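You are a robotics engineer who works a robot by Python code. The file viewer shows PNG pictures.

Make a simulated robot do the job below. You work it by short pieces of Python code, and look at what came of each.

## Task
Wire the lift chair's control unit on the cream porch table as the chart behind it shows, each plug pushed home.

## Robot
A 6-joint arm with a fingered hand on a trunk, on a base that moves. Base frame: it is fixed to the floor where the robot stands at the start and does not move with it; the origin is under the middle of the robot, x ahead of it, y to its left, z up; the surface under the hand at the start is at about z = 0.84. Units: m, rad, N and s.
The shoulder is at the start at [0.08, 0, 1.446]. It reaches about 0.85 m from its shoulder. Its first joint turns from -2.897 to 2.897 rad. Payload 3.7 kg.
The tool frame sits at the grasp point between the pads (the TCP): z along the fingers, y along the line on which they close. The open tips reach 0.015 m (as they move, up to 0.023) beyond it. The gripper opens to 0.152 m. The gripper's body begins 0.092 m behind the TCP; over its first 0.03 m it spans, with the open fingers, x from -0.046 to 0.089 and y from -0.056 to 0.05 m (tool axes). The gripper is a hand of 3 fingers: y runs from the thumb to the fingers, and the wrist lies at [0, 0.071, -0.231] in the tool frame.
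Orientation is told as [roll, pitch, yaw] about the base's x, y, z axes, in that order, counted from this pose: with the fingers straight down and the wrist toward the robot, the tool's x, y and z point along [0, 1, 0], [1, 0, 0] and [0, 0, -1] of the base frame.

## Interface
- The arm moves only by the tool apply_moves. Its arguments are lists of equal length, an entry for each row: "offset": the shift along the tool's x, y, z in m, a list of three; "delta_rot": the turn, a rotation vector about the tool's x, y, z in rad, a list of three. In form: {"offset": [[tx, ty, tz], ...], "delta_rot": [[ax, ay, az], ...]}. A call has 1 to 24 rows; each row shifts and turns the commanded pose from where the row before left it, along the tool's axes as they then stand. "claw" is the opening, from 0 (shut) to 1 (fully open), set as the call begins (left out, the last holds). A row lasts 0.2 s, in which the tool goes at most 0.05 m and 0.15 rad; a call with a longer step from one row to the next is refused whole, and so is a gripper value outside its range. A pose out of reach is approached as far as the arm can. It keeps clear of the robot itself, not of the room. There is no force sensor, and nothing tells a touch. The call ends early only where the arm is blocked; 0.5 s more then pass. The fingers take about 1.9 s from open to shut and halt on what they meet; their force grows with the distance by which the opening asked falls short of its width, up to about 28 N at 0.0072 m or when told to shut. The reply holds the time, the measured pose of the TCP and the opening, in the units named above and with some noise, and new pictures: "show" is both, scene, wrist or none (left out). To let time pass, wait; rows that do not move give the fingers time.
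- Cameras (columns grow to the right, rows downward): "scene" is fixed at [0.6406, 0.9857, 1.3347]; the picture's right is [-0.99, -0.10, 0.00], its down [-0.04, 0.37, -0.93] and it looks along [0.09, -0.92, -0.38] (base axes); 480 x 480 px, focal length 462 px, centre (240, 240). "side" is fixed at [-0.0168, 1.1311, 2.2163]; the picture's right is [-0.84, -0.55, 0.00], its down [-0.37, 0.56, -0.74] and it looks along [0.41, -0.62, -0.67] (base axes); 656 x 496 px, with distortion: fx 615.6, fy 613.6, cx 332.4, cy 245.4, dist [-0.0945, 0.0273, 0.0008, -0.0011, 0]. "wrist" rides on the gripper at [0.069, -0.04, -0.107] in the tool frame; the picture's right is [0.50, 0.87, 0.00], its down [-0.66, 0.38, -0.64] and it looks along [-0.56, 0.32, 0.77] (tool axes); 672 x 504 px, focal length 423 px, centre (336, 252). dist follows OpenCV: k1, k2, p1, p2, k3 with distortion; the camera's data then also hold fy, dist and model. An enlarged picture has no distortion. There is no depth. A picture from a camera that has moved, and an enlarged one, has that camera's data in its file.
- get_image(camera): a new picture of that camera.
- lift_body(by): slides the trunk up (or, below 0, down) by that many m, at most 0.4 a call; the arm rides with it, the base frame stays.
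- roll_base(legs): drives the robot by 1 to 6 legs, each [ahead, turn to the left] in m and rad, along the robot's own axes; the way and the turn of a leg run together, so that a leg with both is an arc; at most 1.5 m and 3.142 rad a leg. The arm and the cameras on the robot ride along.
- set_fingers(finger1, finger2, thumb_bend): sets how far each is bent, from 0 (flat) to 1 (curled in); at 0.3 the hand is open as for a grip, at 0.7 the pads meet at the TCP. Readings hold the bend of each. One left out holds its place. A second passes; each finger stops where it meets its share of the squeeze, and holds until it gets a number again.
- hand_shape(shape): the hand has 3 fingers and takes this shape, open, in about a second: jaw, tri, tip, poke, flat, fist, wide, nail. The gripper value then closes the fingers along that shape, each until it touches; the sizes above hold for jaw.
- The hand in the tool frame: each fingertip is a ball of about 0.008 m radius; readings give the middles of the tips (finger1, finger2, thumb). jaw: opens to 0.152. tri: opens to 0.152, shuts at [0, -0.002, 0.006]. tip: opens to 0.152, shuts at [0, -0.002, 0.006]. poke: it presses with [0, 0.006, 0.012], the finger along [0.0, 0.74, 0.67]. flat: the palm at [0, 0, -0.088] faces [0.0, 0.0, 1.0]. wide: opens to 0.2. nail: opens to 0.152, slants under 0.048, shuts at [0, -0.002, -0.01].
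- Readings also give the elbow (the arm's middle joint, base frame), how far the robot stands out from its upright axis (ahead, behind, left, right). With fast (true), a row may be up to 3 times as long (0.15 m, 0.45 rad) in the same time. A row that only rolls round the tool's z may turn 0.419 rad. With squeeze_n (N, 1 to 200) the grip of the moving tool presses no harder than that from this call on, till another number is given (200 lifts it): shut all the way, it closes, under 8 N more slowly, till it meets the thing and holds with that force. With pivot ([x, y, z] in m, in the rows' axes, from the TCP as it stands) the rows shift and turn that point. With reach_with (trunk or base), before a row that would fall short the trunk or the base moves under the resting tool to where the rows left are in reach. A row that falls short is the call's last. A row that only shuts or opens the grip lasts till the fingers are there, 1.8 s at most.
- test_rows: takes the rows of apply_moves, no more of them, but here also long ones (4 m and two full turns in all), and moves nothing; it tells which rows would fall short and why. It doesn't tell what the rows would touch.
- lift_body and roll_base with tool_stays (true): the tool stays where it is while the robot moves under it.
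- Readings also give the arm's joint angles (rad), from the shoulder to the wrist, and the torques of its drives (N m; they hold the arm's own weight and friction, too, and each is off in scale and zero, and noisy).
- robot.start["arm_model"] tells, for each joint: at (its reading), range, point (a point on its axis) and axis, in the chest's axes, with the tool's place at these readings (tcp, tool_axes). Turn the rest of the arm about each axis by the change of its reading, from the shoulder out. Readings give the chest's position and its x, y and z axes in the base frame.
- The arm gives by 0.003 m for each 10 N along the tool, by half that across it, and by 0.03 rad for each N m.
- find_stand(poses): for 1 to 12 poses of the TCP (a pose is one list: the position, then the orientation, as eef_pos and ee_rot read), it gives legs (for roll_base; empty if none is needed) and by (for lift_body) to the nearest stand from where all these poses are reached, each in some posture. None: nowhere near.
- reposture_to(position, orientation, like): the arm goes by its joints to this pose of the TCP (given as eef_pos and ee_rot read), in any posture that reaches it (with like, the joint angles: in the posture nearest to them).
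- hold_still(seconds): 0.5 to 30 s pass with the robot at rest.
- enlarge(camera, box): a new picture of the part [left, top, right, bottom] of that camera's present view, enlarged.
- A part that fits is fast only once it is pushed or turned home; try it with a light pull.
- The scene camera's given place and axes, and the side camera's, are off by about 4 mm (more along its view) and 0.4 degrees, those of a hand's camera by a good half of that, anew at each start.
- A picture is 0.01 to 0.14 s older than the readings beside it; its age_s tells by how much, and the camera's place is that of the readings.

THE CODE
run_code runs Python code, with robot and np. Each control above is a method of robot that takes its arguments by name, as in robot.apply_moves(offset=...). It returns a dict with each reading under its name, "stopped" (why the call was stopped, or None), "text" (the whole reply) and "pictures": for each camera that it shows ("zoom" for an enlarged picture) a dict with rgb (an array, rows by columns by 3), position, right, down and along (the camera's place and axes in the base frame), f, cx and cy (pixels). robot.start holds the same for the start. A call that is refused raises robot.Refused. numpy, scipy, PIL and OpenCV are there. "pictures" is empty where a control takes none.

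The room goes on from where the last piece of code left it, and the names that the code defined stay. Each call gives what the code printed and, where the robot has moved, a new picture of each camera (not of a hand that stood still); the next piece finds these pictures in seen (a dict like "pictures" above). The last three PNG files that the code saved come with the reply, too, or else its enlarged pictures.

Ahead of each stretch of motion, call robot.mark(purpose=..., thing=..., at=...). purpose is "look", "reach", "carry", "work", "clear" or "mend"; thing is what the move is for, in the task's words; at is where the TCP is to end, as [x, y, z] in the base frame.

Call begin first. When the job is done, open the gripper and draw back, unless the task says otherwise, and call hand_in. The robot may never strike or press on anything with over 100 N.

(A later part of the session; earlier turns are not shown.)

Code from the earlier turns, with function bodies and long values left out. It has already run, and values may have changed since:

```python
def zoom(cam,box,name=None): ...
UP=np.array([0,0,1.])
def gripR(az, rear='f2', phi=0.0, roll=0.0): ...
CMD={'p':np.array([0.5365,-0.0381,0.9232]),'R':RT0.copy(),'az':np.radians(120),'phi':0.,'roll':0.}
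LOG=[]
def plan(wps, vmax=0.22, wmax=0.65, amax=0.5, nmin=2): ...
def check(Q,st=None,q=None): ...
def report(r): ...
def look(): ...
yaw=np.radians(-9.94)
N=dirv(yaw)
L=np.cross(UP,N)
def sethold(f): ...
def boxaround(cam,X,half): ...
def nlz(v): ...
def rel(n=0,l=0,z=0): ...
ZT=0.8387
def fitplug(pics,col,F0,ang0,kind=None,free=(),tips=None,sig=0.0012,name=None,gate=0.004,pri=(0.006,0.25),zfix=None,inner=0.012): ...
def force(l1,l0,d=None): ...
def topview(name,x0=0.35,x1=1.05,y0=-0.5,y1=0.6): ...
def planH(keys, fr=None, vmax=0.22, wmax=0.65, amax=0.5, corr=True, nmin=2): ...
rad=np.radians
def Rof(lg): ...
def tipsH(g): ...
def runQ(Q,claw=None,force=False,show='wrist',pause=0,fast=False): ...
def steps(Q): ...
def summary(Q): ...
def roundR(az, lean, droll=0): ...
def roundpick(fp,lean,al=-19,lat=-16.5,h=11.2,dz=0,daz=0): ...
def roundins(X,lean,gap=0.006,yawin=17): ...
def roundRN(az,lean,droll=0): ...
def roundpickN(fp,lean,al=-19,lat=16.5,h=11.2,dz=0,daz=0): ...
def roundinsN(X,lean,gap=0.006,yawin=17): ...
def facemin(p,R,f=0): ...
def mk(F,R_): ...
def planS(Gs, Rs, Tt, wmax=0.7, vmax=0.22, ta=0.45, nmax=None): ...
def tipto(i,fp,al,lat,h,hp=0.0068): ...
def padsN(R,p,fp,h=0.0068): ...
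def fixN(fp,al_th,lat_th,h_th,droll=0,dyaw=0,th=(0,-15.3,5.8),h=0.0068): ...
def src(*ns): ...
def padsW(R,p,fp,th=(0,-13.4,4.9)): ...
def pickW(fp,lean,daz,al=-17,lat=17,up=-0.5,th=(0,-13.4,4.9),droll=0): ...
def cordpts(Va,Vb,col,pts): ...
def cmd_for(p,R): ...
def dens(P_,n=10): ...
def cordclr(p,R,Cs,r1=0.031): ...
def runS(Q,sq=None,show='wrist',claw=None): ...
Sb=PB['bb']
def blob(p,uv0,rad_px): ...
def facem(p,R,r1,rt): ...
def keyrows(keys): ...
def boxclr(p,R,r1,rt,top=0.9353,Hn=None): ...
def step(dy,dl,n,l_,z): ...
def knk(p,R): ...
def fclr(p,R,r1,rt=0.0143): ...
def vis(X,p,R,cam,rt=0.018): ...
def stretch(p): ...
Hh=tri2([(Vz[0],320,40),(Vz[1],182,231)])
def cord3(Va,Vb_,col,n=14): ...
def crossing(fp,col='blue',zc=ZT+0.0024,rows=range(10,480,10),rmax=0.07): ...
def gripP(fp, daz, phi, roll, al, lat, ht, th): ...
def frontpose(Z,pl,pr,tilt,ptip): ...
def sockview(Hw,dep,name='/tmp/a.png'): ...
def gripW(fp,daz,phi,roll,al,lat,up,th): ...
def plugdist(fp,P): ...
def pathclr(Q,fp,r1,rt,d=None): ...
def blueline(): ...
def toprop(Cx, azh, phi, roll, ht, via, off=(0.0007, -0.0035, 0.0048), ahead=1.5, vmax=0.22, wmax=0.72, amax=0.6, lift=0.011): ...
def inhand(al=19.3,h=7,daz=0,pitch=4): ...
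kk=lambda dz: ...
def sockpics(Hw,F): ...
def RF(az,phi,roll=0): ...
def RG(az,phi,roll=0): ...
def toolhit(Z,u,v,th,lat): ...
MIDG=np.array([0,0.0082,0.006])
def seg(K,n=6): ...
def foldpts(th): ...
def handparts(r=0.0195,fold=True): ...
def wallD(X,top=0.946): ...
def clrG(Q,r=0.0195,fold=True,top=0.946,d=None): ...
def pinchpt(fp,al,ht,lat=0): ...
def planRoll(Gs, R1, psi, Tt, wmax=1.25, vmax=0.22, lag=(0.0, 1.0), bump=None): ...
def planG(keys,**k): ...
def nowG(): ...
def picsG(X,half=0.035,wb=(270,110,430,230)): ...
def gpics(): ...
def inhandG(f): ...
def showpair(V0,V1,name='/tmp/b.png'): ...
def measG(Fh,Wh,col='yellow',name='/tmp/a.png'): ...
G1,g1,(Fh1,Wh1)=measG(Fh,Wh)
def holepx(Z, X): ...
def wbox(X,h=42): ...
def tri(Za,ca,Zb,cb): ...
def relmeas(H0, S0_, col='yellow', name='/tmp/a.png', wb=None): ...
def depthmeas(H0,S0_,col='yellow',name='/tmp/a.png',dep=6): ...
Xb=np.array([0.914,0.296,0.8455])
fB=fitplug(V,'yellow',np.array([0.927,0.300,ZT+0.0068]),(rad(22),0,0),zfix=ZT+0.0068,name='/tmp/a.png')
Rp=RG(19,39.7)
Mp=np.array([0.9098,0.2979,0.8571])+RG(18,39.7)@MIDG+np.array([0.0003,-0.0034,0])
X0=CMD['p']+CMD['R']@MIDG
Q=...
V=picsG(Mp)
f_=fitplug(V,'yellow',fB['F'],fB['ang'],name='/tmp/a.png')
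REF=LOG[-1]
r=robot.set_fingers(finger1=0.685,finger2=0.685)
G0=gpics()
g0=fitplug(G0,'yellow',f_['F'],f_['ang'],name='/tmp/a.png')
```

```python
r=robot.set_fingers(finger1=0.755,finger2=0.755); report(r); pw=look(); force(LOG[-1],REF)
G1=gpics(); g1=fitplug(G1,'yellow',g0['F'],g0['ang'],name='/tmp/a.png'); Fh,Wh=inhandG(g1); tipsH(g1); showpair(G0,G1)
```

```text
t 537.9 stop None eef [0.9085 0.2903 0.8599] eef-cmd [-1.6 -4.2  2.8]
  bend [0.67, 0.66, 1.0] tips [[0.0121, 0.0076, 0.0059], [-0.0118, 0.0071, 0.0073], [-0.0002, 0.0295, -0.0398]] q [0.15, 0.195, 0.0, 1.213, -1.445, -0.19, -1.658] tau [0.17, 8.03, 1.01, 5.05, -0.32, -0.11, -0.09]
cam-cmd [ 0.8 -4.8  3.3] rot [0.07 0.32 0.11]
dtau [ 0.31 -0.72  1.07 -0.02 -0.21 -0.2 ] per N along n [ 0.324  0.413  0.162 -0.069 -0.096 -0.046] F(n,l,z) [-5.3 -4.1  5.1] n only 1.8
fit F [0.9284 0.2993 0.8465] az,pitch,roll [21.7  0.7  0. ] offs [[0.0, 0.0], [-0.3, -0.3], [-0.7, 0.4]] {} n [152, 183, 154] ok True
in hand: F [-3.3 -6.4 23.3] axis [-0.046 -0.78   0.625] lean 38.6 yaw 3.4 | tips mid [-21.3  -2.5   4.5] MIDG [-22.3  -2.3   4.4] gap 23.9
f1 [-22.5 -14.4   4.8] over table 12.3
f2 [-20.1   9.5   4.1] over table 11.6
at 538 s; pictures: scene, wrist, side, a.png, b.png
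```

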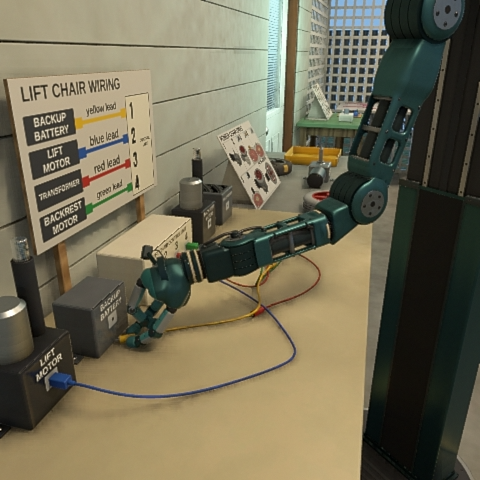

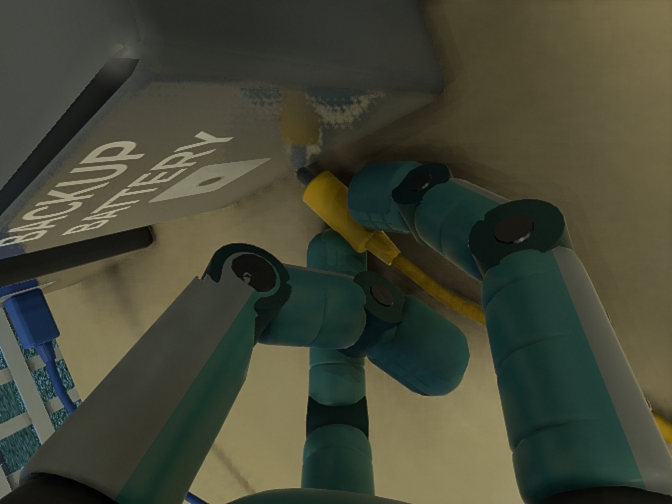

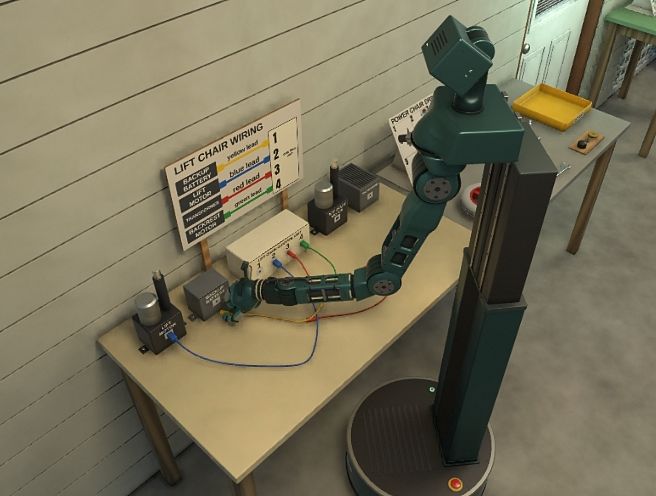

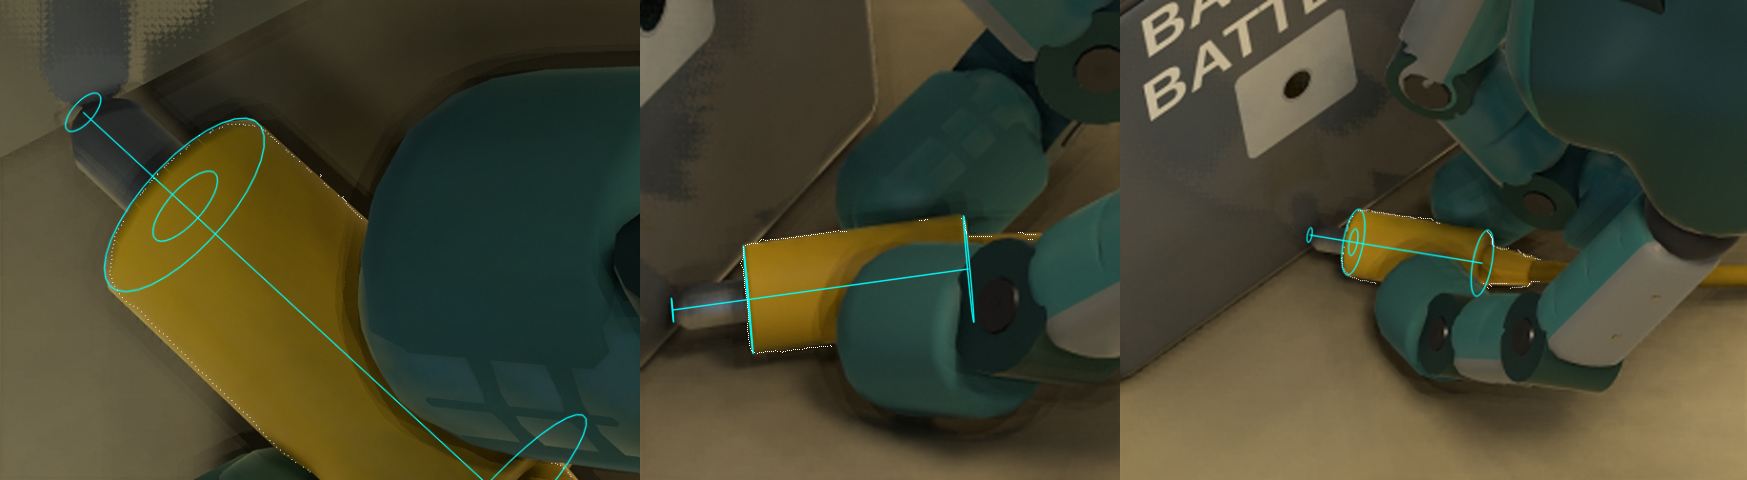

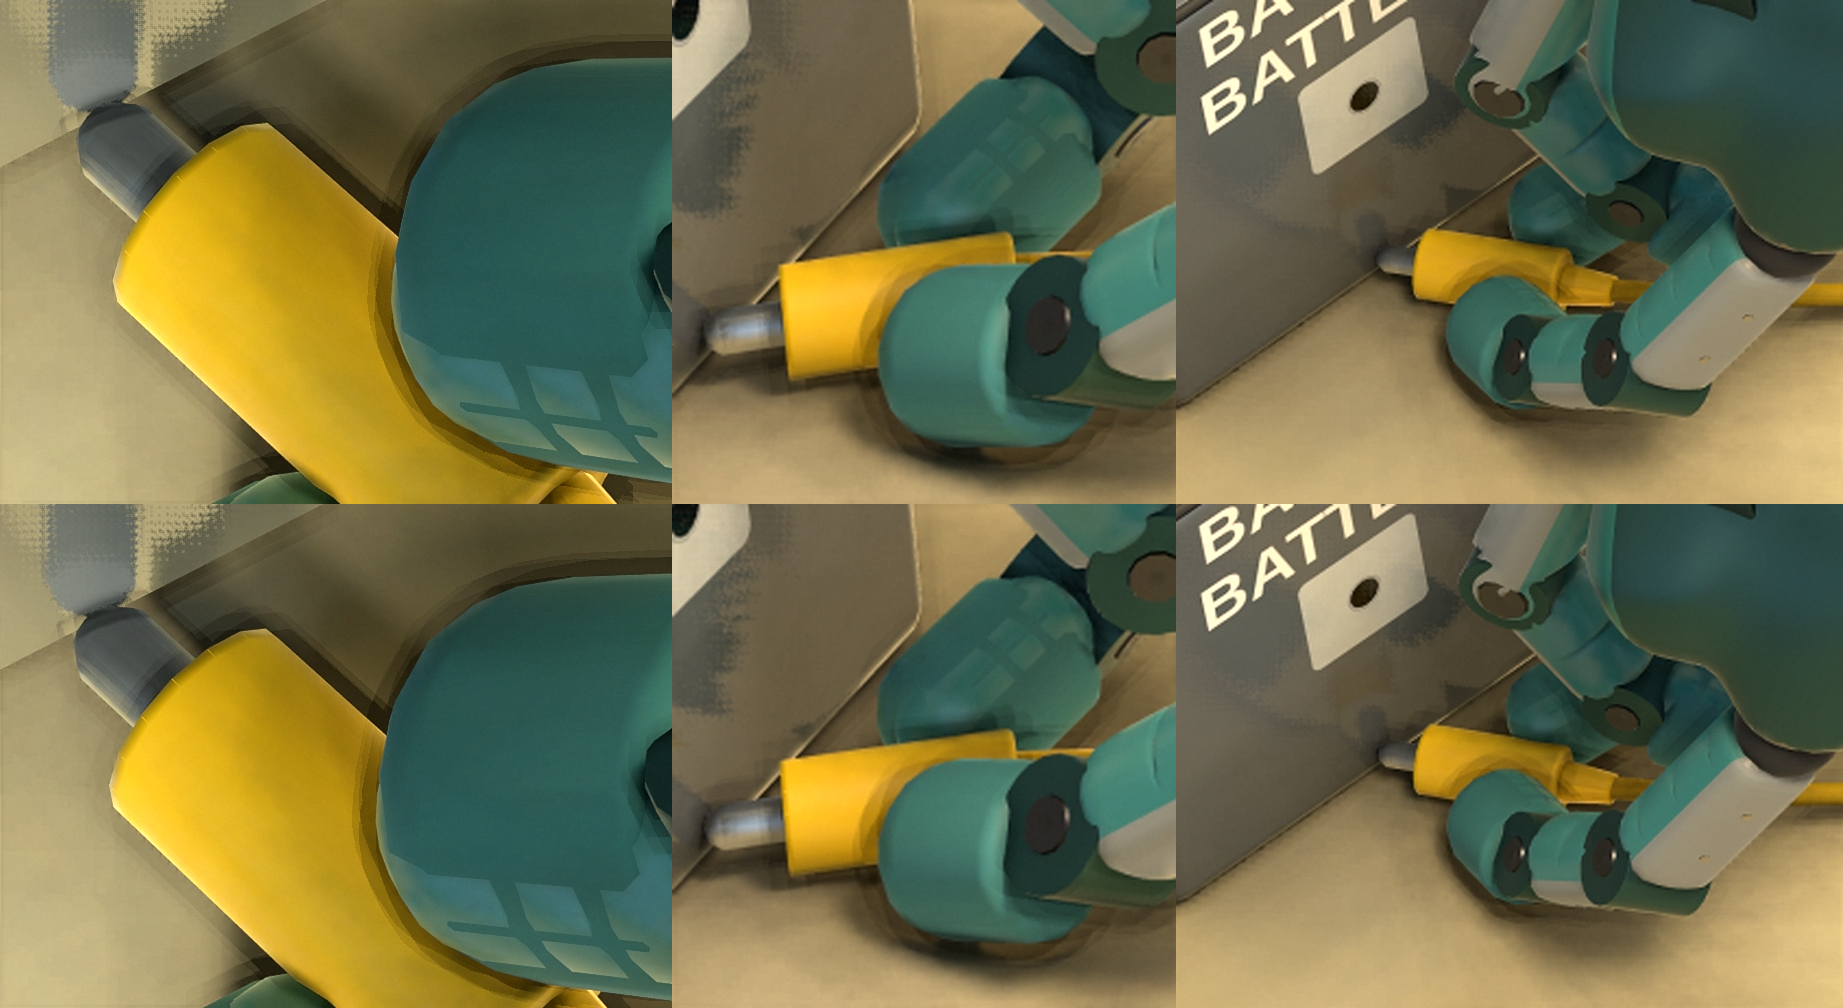

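```python
sethold(g1); H1=np.array([0.9365,0.2997,0.8897]); T0_=g1['tip']
robot.mark(purpose='carry',thing='yellow plug to the backup battery',at=(H1-0.035*N+0.016*UP).round(4).tolist())
Q=planH([(T0_+0.008*UP-0.003*N,g1['ang'][0]-rad(2),g1['ang'][1],0),(T0_+0.6*(H1-T0_)-0.006*N,rad(2),rad(-0.5),0),(H1-0.0045*N+0.0003*UP-0.0005*L,yaw,rad(-1.5),0)],vmax=0.2,wmax=0.85,amax=0.8)
print(len(Q),check(Q),steps(Q)); clrG(Q,r=0.015)
r=runQ(Q,fast=True); REF=LOG[-1]
V2,g2=relmeas(H1,Sb); G2=gpics(); showpair(G1,G2)
```

```text
5 {'n': 5, 'margin': 1.004, 'err': 0.0, 'jump': 0.23, 'q': array([-0.11,  0.4 ,  1.09, -1.36, -1.  , -1.62])} (np.float64(0.0125), np.float64(0.155))
f wall min 13 (row 0) end 24 | table min 12 end 47
th wall min 18 (row 0) end 24 | table min 43 end 80
body wall min 41 (row 0) end 75 | table min 66 end 105
cam wall min 31 (row 0) end 86 | table min 128 end 163
wr wall min 50 (row 0) end 73 | table min 77 end 114
t 539.3 stop None eef [0.9026 0.3038 0.9029] cam-cmd [ 1.  -6.4  1.9] mm rot [-0.04  0.61 -0.26] deg eef-cmd [ 0.  -3.6  1.3]
  bend [0.67, 0.66, 1.0] tips [[0.0109, 0.0069, 0.007], [-0.0118, 0.0071, 0.0073], [-0.0002, 0.0295, -0.0398]] q [-0.112, 0.393, 0.0, 1.119, -1.342, -1.011, -1.642] tau [-0.75, 10.75, 0.34, 5.82, -0.98, 0.18, 0.21]
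fit F [0.9232 0.2995 0.8889] az,pitch,roll [-10.7  -1.2  -0. ] offs [[0.0, -0.0], [0.1, 0.0], [-0.5, 0.6]] {} n [139, 258, 63] ok True
in hand: F [-3.  -6.7 23.4] axis [-0.038 -0.786  0.617] lean 38.1 yaw 2.8 | tips mid [-20.9  -1.7   4.3] MIDG [-22.5  -2.1   4.5] gap 22.7
hole [0.9363 0.2989 0.8889] px [240.7 169.5] [115.2 219.5] tip-hole (n,l,z) [-3.7 -1.8 -0.2] yaw off -0.8 pitch -1.2
at 539 s; pictures: scene, wrist, side, a.png, b.png
```

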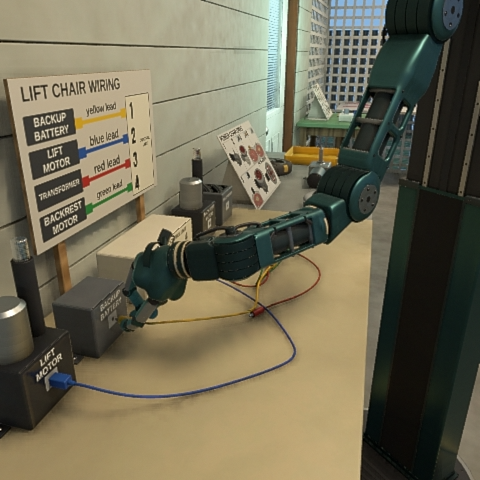

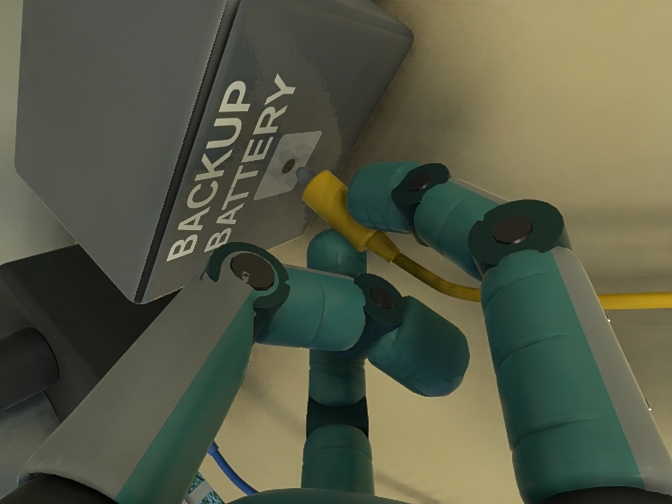

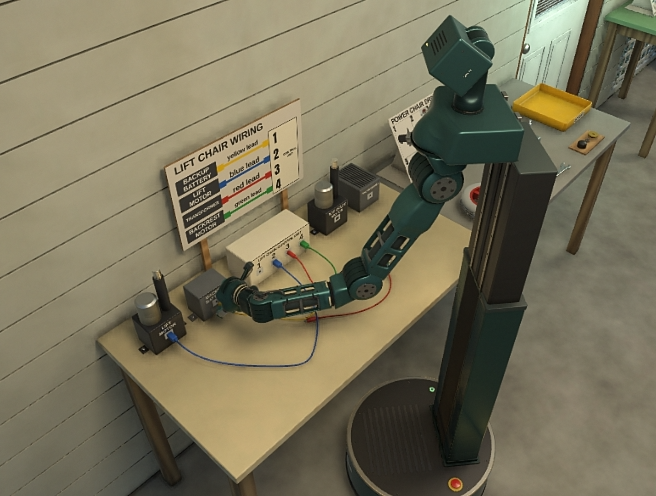

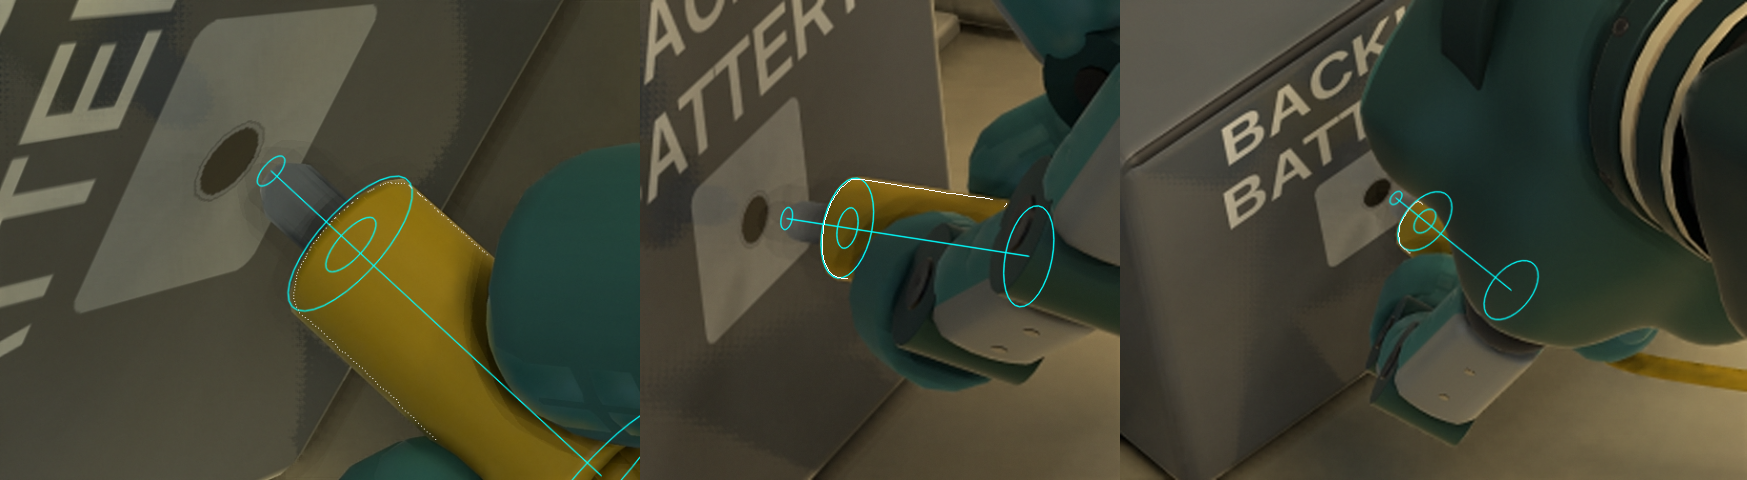

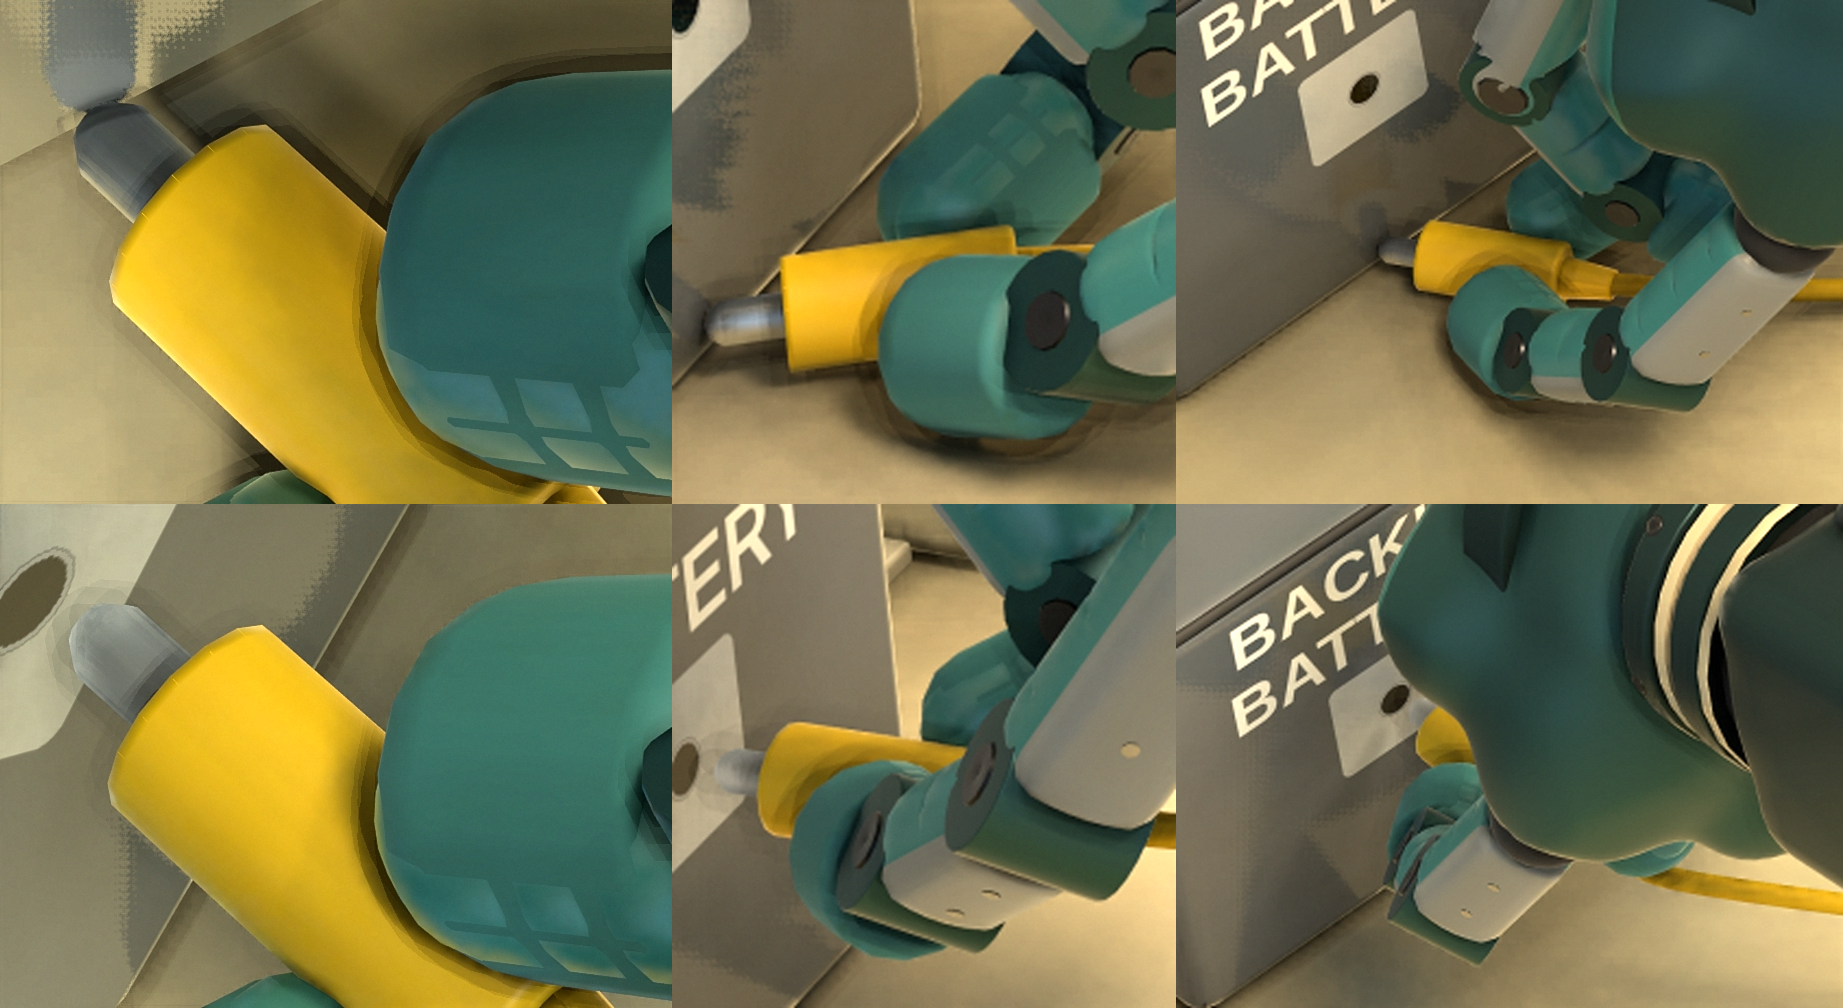

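```python
robot.mark(purpose='work',thing='yellow plug into the backup battery',at=(CMD['p']+0.014*N).round(4).tolist())
sethold(g2); H2=g2['hole']
Q=planH([(H2-0.0025*N+0.0003*L,yaw-rad(0.2),rad(-1.0),0),(H2+0.002*N+0.0003*L,yaw,rad(-1.0),0)],vmax=0.015,wmax=0.3,amax=0.12); print(len(Q))
for k in Q: print(nlz(k[:3]-CMD['p']).round(1))
r=runS(Q); force(LOG[-1],REF)
V3,g3=depthmeas(H2,Sb,dep=2)
```

```text
3
[0.8 1.7 0.1]
[3.7 1.9 0.1]
[5.7 1.7 0.1]
t 540.2 stop None eef [0.909  0.3045 0.9046] cam-cmd [ 0.6 -6.   2.9] mm rot [ 0.14  0.7  -0.39] deg eef-cmd [ 0.6 -3.6  2.9]
  bend [0.68, 0.67, 1.0] tips [[0.011, 0.0068, 0.0058], [-0.0118, 0.0071, 0.0073], [-0.0002, 0.0295, -0.0398]] q [-0.099, 0.401, 0.0, 1.103, -1.346, -0.988, -1.637] tau [0.41, 12.97, 0.71, 6.06, -0.97, 0.17, 0.11]
dtau [ 1.16  2.22  0.24  0.01 -0.01 -0.1 ] per N along n [ 0.33   0.289  0.114 -0.116  0.025  0.002] F(n,l,z) [ 1.9 -0.2 -0.4] n only 1.4
fit F [0.9285 0.3006 0.8895] az,pitch,roll [-11.4  -0.7   0. ] offs [[0.0, -0.0], [-0.1, -0.3], [-1.0, 0.3]] {} n [138, 234, 63] ok True
in hand: F [-2.6 -6.3 23.8] axis [-0.015 -0.791  0.612] lean 37.7 yaw 1.1 | tips mid [-21.1  -1.9   5.5] MIDG [-22.4  -2.3   5.1] gap 22.9
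F-hole wrist [-8.   0.3  0.6] scene [-9.3  1.8  1.3] yaw off -1.4 pitch -0.7
at 541 s; pictures: scene, wrist, side, a.png, b.png
```

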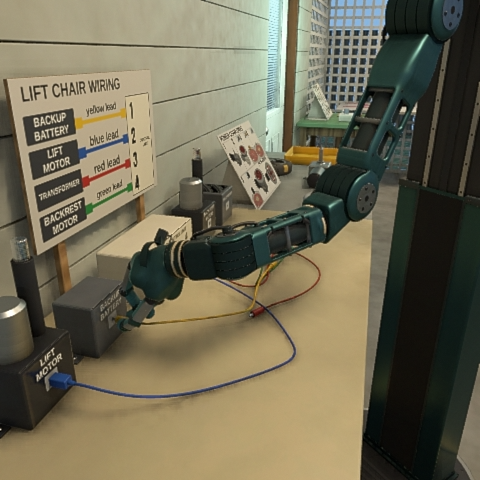

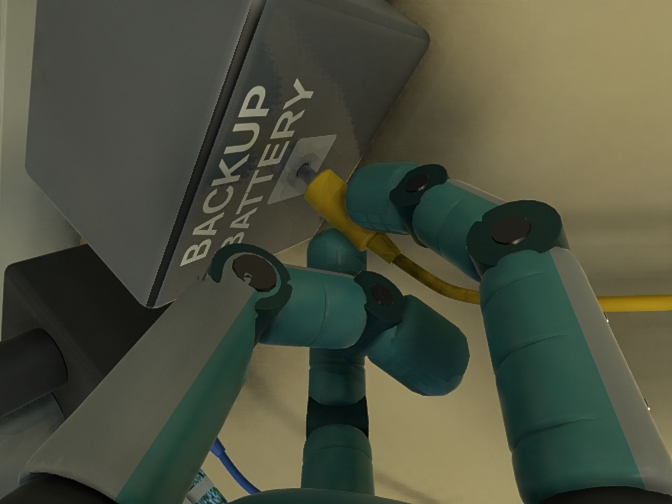

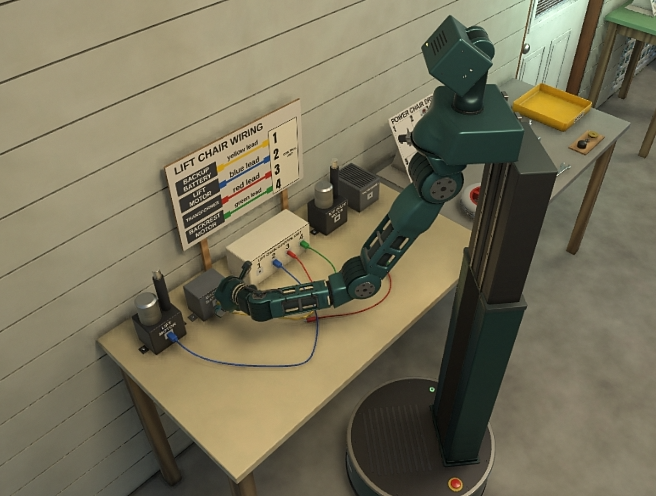

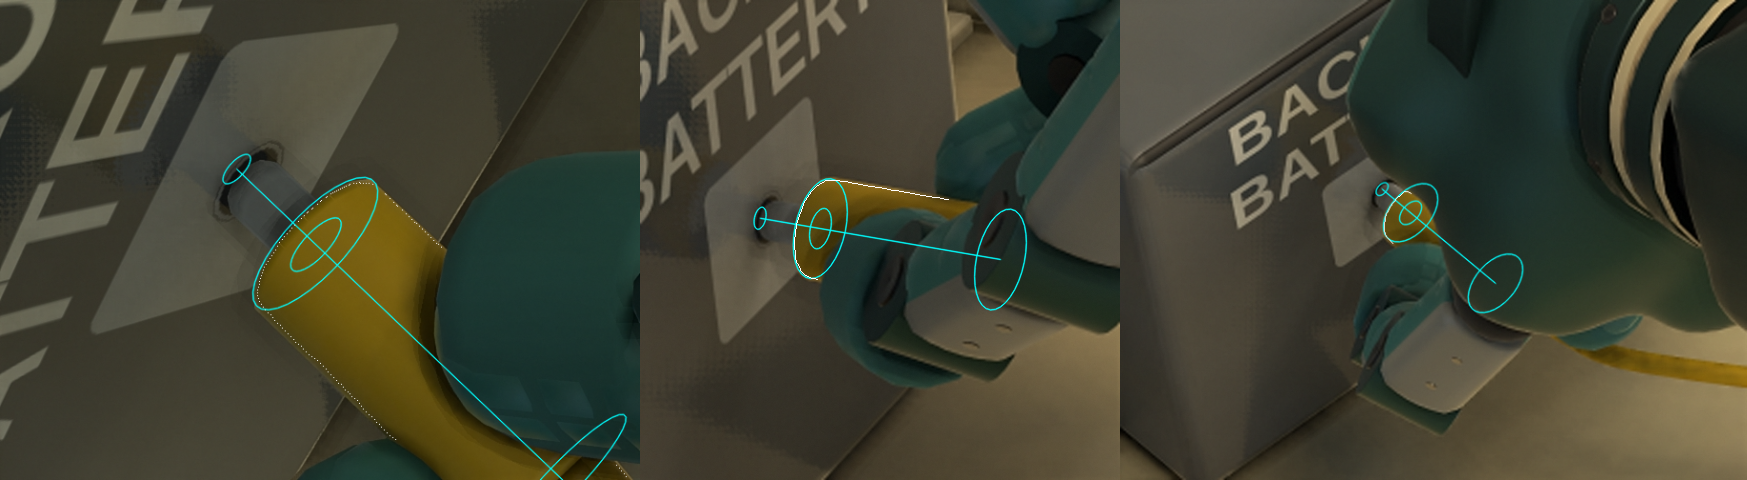

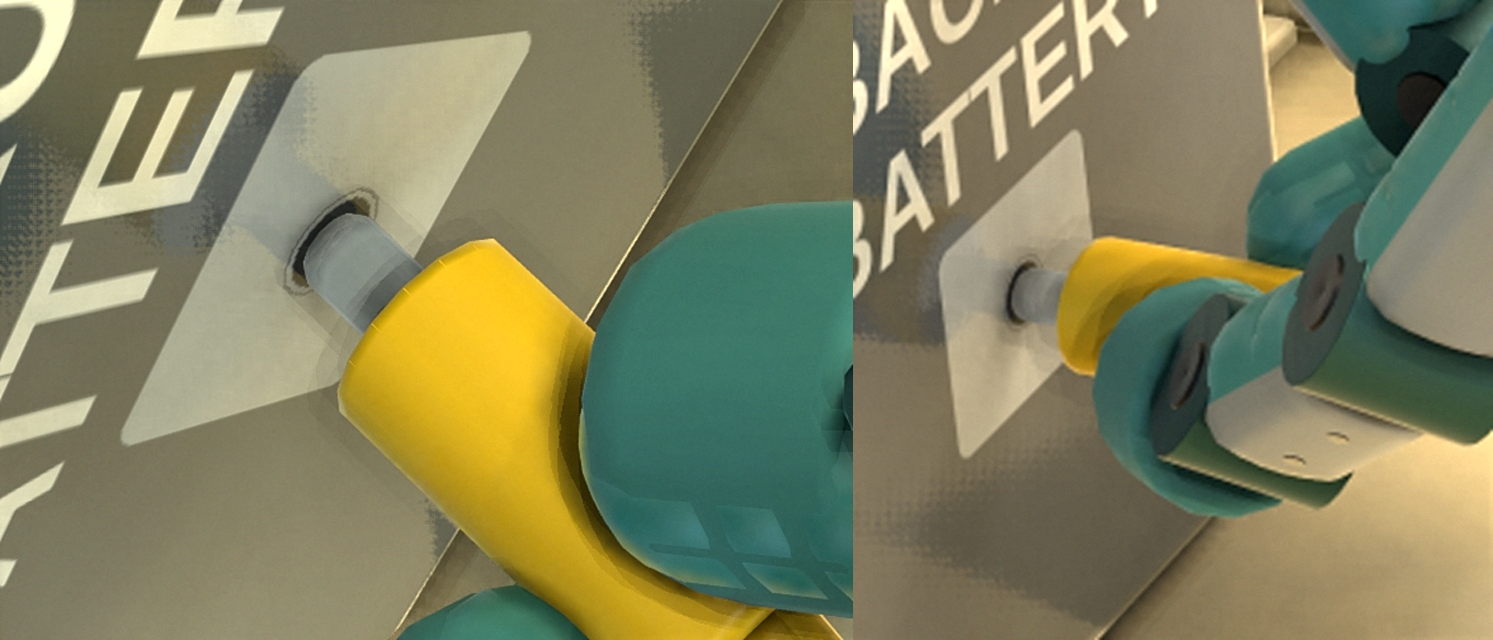

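```python
REF=LOG[-1]
Q=plan([rel(8,-0.2,-0.6)],vmax=0.02,amax=0.2); print(len(Q))
r=runS(Q); force(LOG[-1],REF)
V4,g4=depthmeas(H2,Sb,dep=6)
```

```text
3
t 541.9 stop None eef [0.9121 0.3036 0.904 ] cam-cmd [-2.6 -3.7  3.1] mm rot [ 0.17  0.69 -0.3 ] deg eef-cmd [-4.2 -2.9  2.9]
  bend [0.68, 0.67, 1.0] tips [[0.011, 0.0068, 0.0058], [-0.0118, 0.0071, 0.0073], [-0.0002, 0.0295, -0.0398]] q [-0.089, 0.414, 0.0, 1.079, -1.347, -0.974, -1.628] tau [2.93, 14.21, 1.23, 6.99, -1.57, 0.39, 0.21]
dtau [ 2.52  1.24  0.93 -0.6   0.22  0.1 ] per N along n [ 0.331  0.294  0.118 -0.116  0.024  0.002] F(n,l,z) [ 7.5  0.4 -1.3] n only 5.8
fit F [0.9319 0.3009 0.8903] az,pitch,roll [-11.4   0.6  -0. ] offs [[0.0, -0.0], [-0.7, -0.7], [-1.8, 0.2]] {} n [143, 228, 61] ok True
in hand: F [-2.  -6.2 22. ] axis [-0.013 -0.805  0.593] lean 36.4 yaw 0.9 | tips mid [-19.8  -1.3   4.7] MIDG [-21.1  -1.7   4.4] gap 22.9
F-hole wrist [-4.7  1.2  1.4] scene [-6.6  2.6  1.6] yaw off -1.5 pitch 0.6
at 543 s; pictures: scene, wrist, side, a.png, b.png
```

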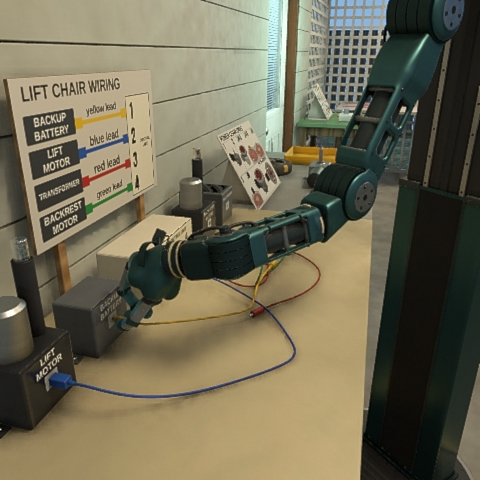

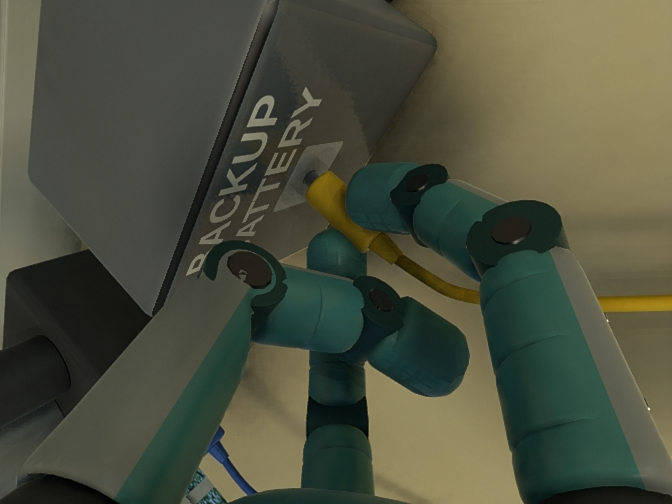

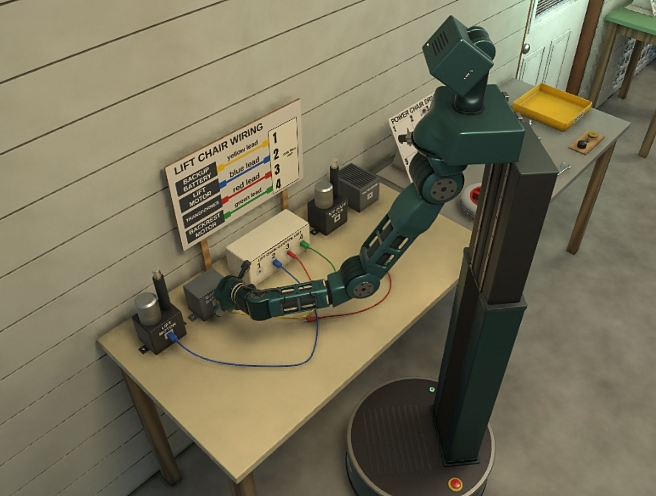

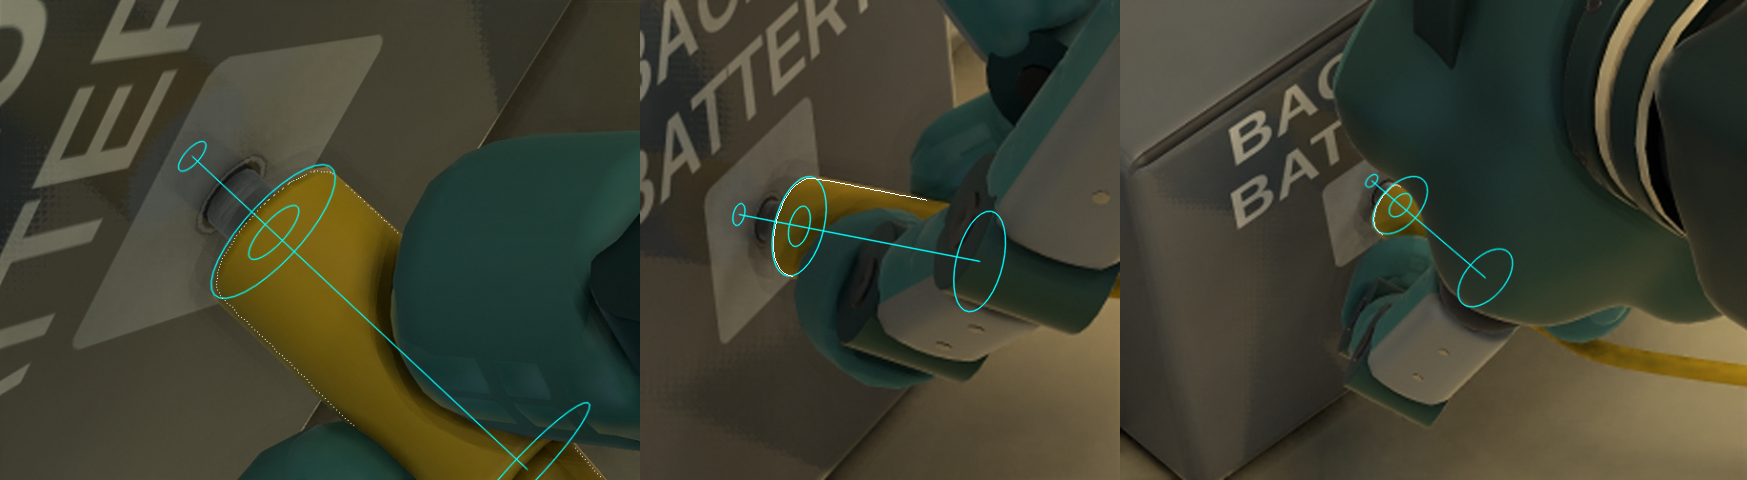

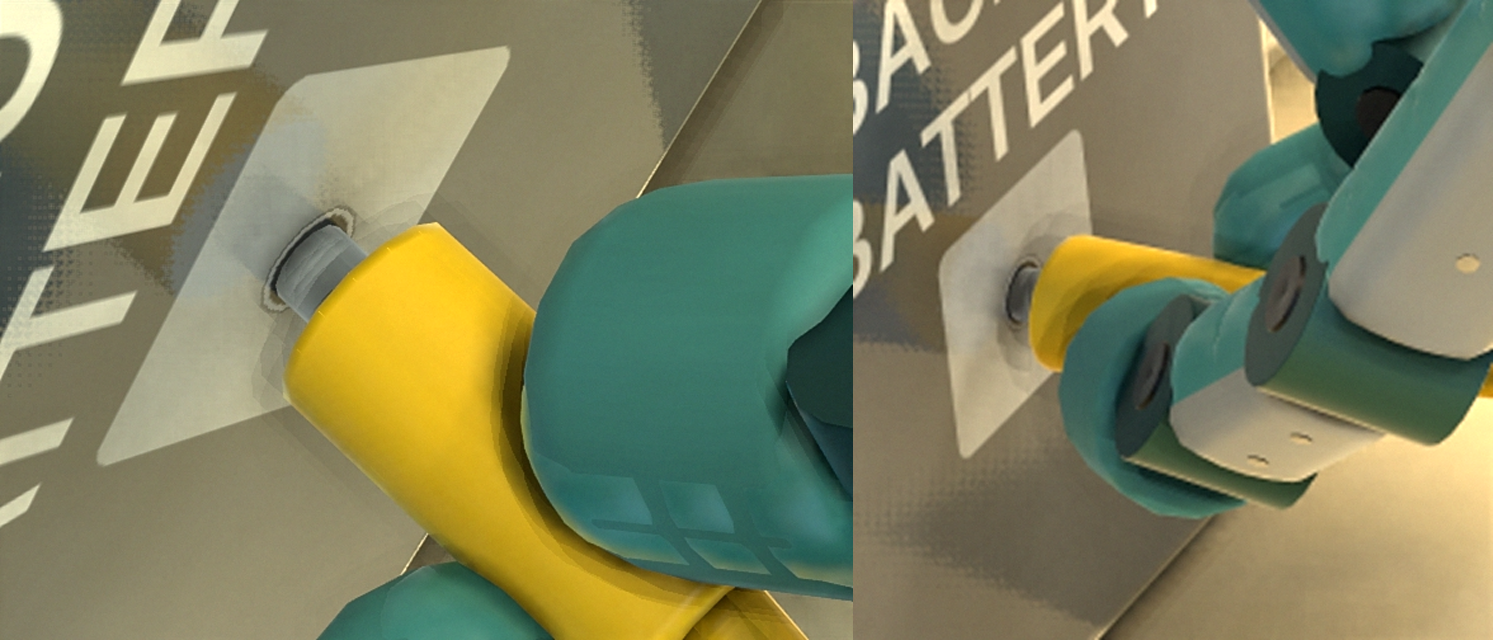

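```python
Q=plan([rel(12,-1.2,0.0)],vmax=0.03,amax=0.25); print(len(Q))
r=runS(Q); force(LOG[-1],REF)
V5,g5=depthmeas(H2,Sb,dep=8.5)
```

```text
3
t 544.6 stop None eef [0.9229 0.3009 0.9048] cam-cmd [-4.3 -3.5  4.2] mm rot [ 0.2   0.45 -0.13] deg eef-cmd [-5.  -2.4  3.7]
  bend [0.68, 0.68, 1.0] tips [[0.0103, 0.0051, 0.0059], [-0.0111, 0.006, 0.0058], [-0.0002, 0.0295, -0.0398]] q [-0.066, 0.435, 0.0, 1.045, -1.358, -0.946, -1.616] tau [4.84, 15.37, 1.3, 5.87, -1.82, 0.2, 0.16]
dtau [ 4.43  2.4  -0.19 -0.85  0.03  0.05] per N along n [ 0.33   0.303  0.123 -0.114  0.021  0.002] F(n,l,z) [12.7 -0.6 -3.7] n only 8.3
fit F [0.9317 0.3004 0.8888] az,pitch,roll [-10.1   5.6  -0. ] offs [[0.0, -0.0], [0.1, -0.5], [-0.8, 0.8]] {} n [139, 162, 72] ok True
in hand: F [-2.2  3.7 17.9] axis [-0.033 -0.851  0.525] lean 31.7 yaw 2.3 | tips mid [-7.9 -1.5  9.3] MIDG [-10.1  -1.9   7.7] gap 21.4
F-hole wrist [-4.8  0.6 -0.1] scene [-6.   2.3  0.5] yaw off -0.2 pitch 5.6
at 545 s; pictures: scene, wrist, side, a.png, b.png
```

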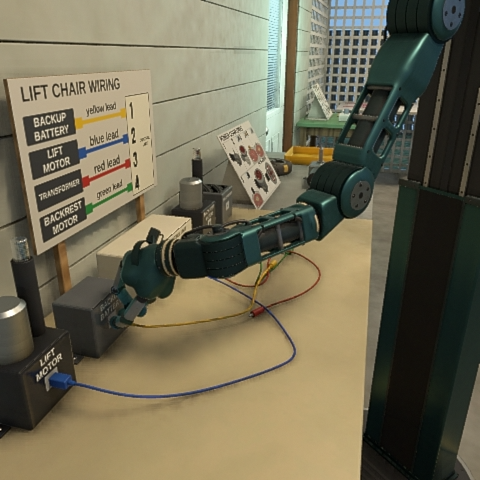

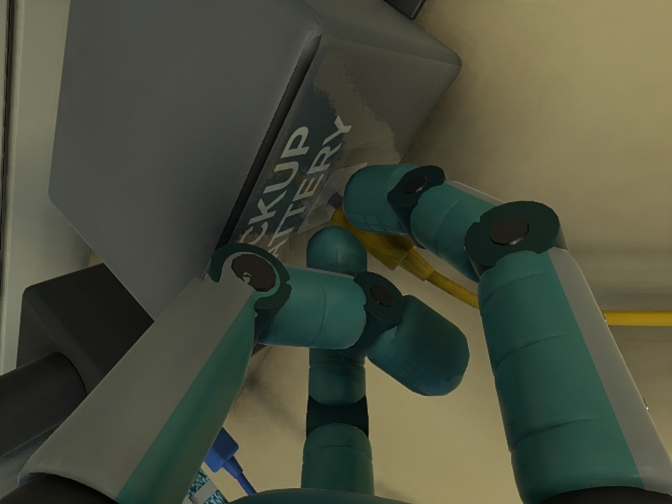

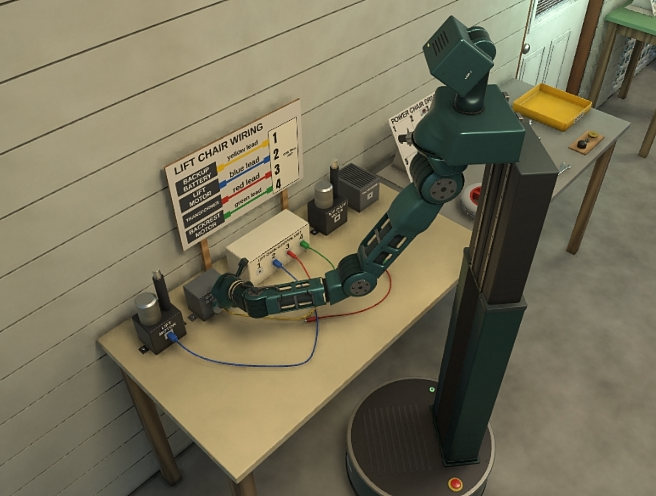

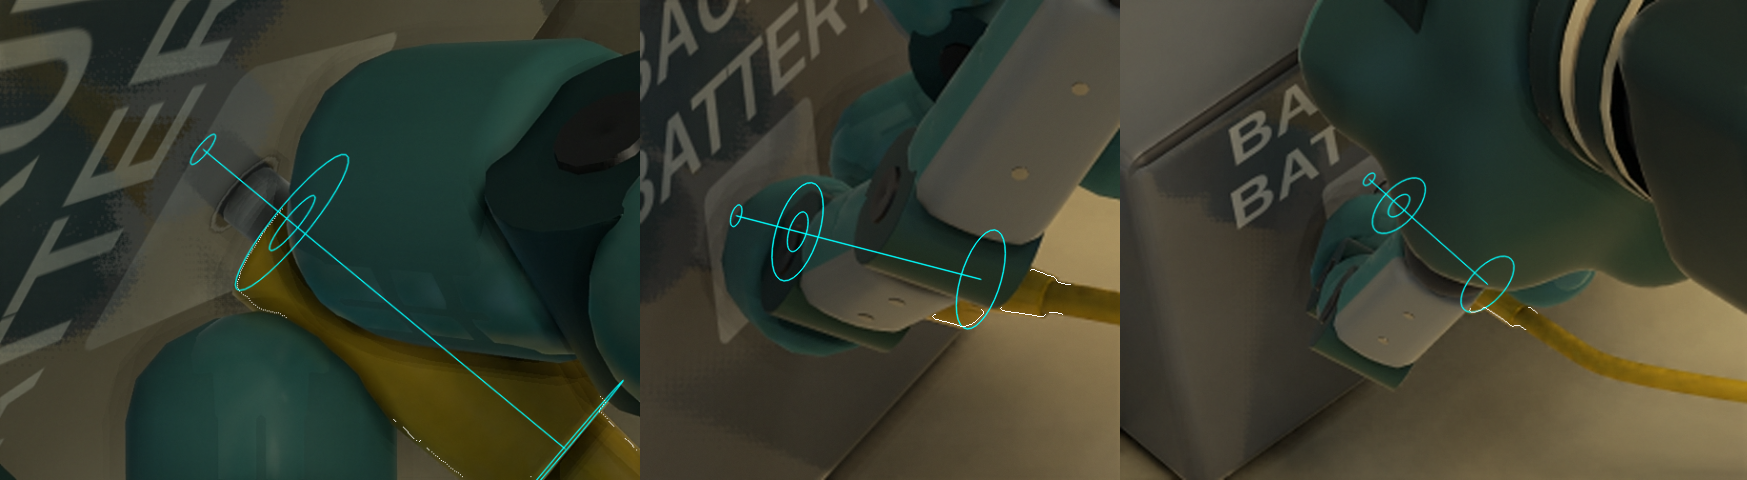

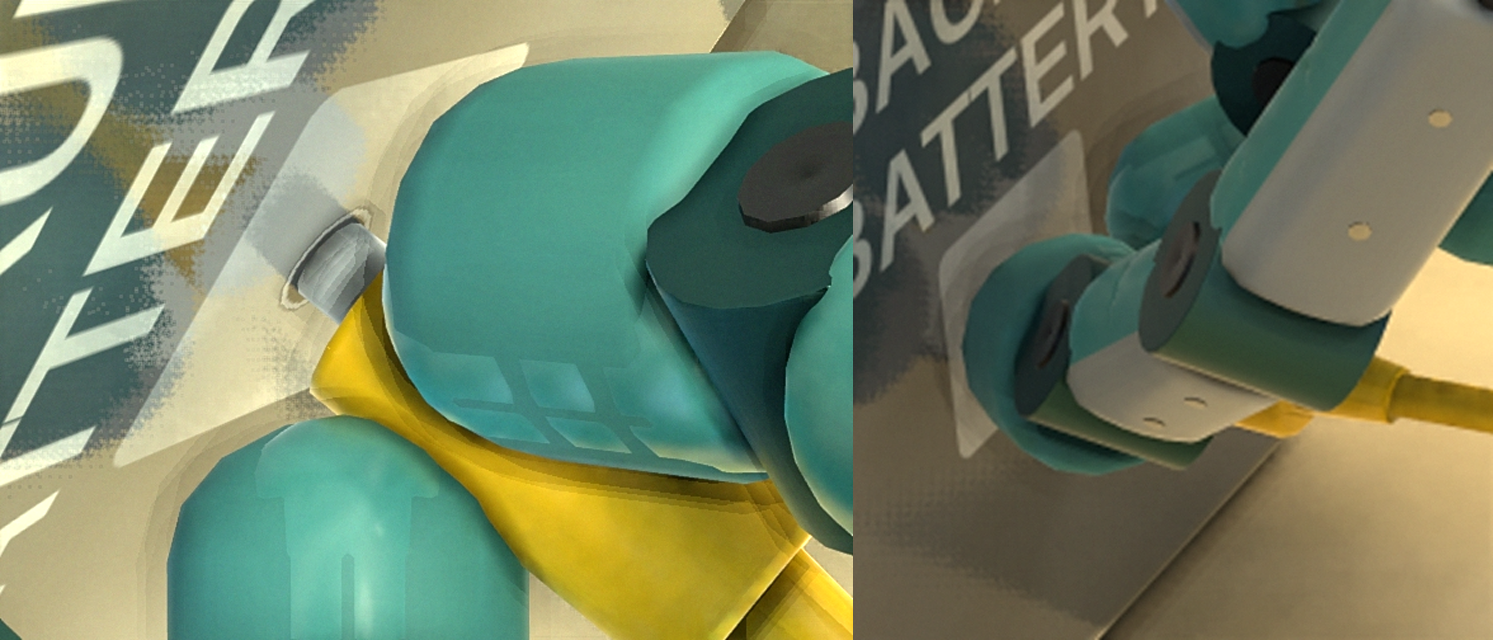

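```python
r=robot.set_fingers(finger1=0.64,finger2=0.64); report(r); pw=look(); force(LOG[-1],REF)
V6,g6=depthmeas(H2,Sb,dep=4.5)
```

```text
t 546.1 stop None eef [0.9282 0.2995 0.9036] eef-cmd [ 0.3 -3.8  2.5]
  bend [0.64, 0.64, 1.0] tips [[0.0171, 0.0097, 0.0071], [-0.0176, 0.0099, 0.0061], [-0.0002, 0.0295, -0.0398]] q [-0.063, 0.442, 0.0, 1.031, -1.37, -0.942, -1.604] tau [-0.5, 11.99, 1.26, 5.59, -0.85, 0.05, 0.08]
cam-cmd [ 0.7 -3.9  2.8] rot [ 0.11  0.36 -0.22]
dtau [-0.91 -0.98 -0.47  0.12 -0.12 -0.03] per N along n [ 0.33   0.304  0.124 -0.113  0.02   0.002] F(n,l,z) [-2.6 -0.4  0.5] n only -1.9
fit F [0.9313 0.3004 0.8897] az,pitch,roll [-9.3  5.5 -0. ] offs [[0.0, -0.0], [0.5, -0.5], [-0.8, 0.5]] {} n [134, 211, 112] ok True
in hand: F [-1.6  6.6 12.8] axis [-0.048 -0.848  0.527] lean 31.8 yaw 3.2 | tips mid [-6.  -1.   3.6] MIDG [-5.  -1.3  5. ] gap 34.7
F-hole wrist [-5.2  0.6  0.8] scene [-6.1  2.4  1.3] yaw off 0.6 pitch 5.5
at 546 s; pictures: scene, wrist, side, a.png, b.png
```

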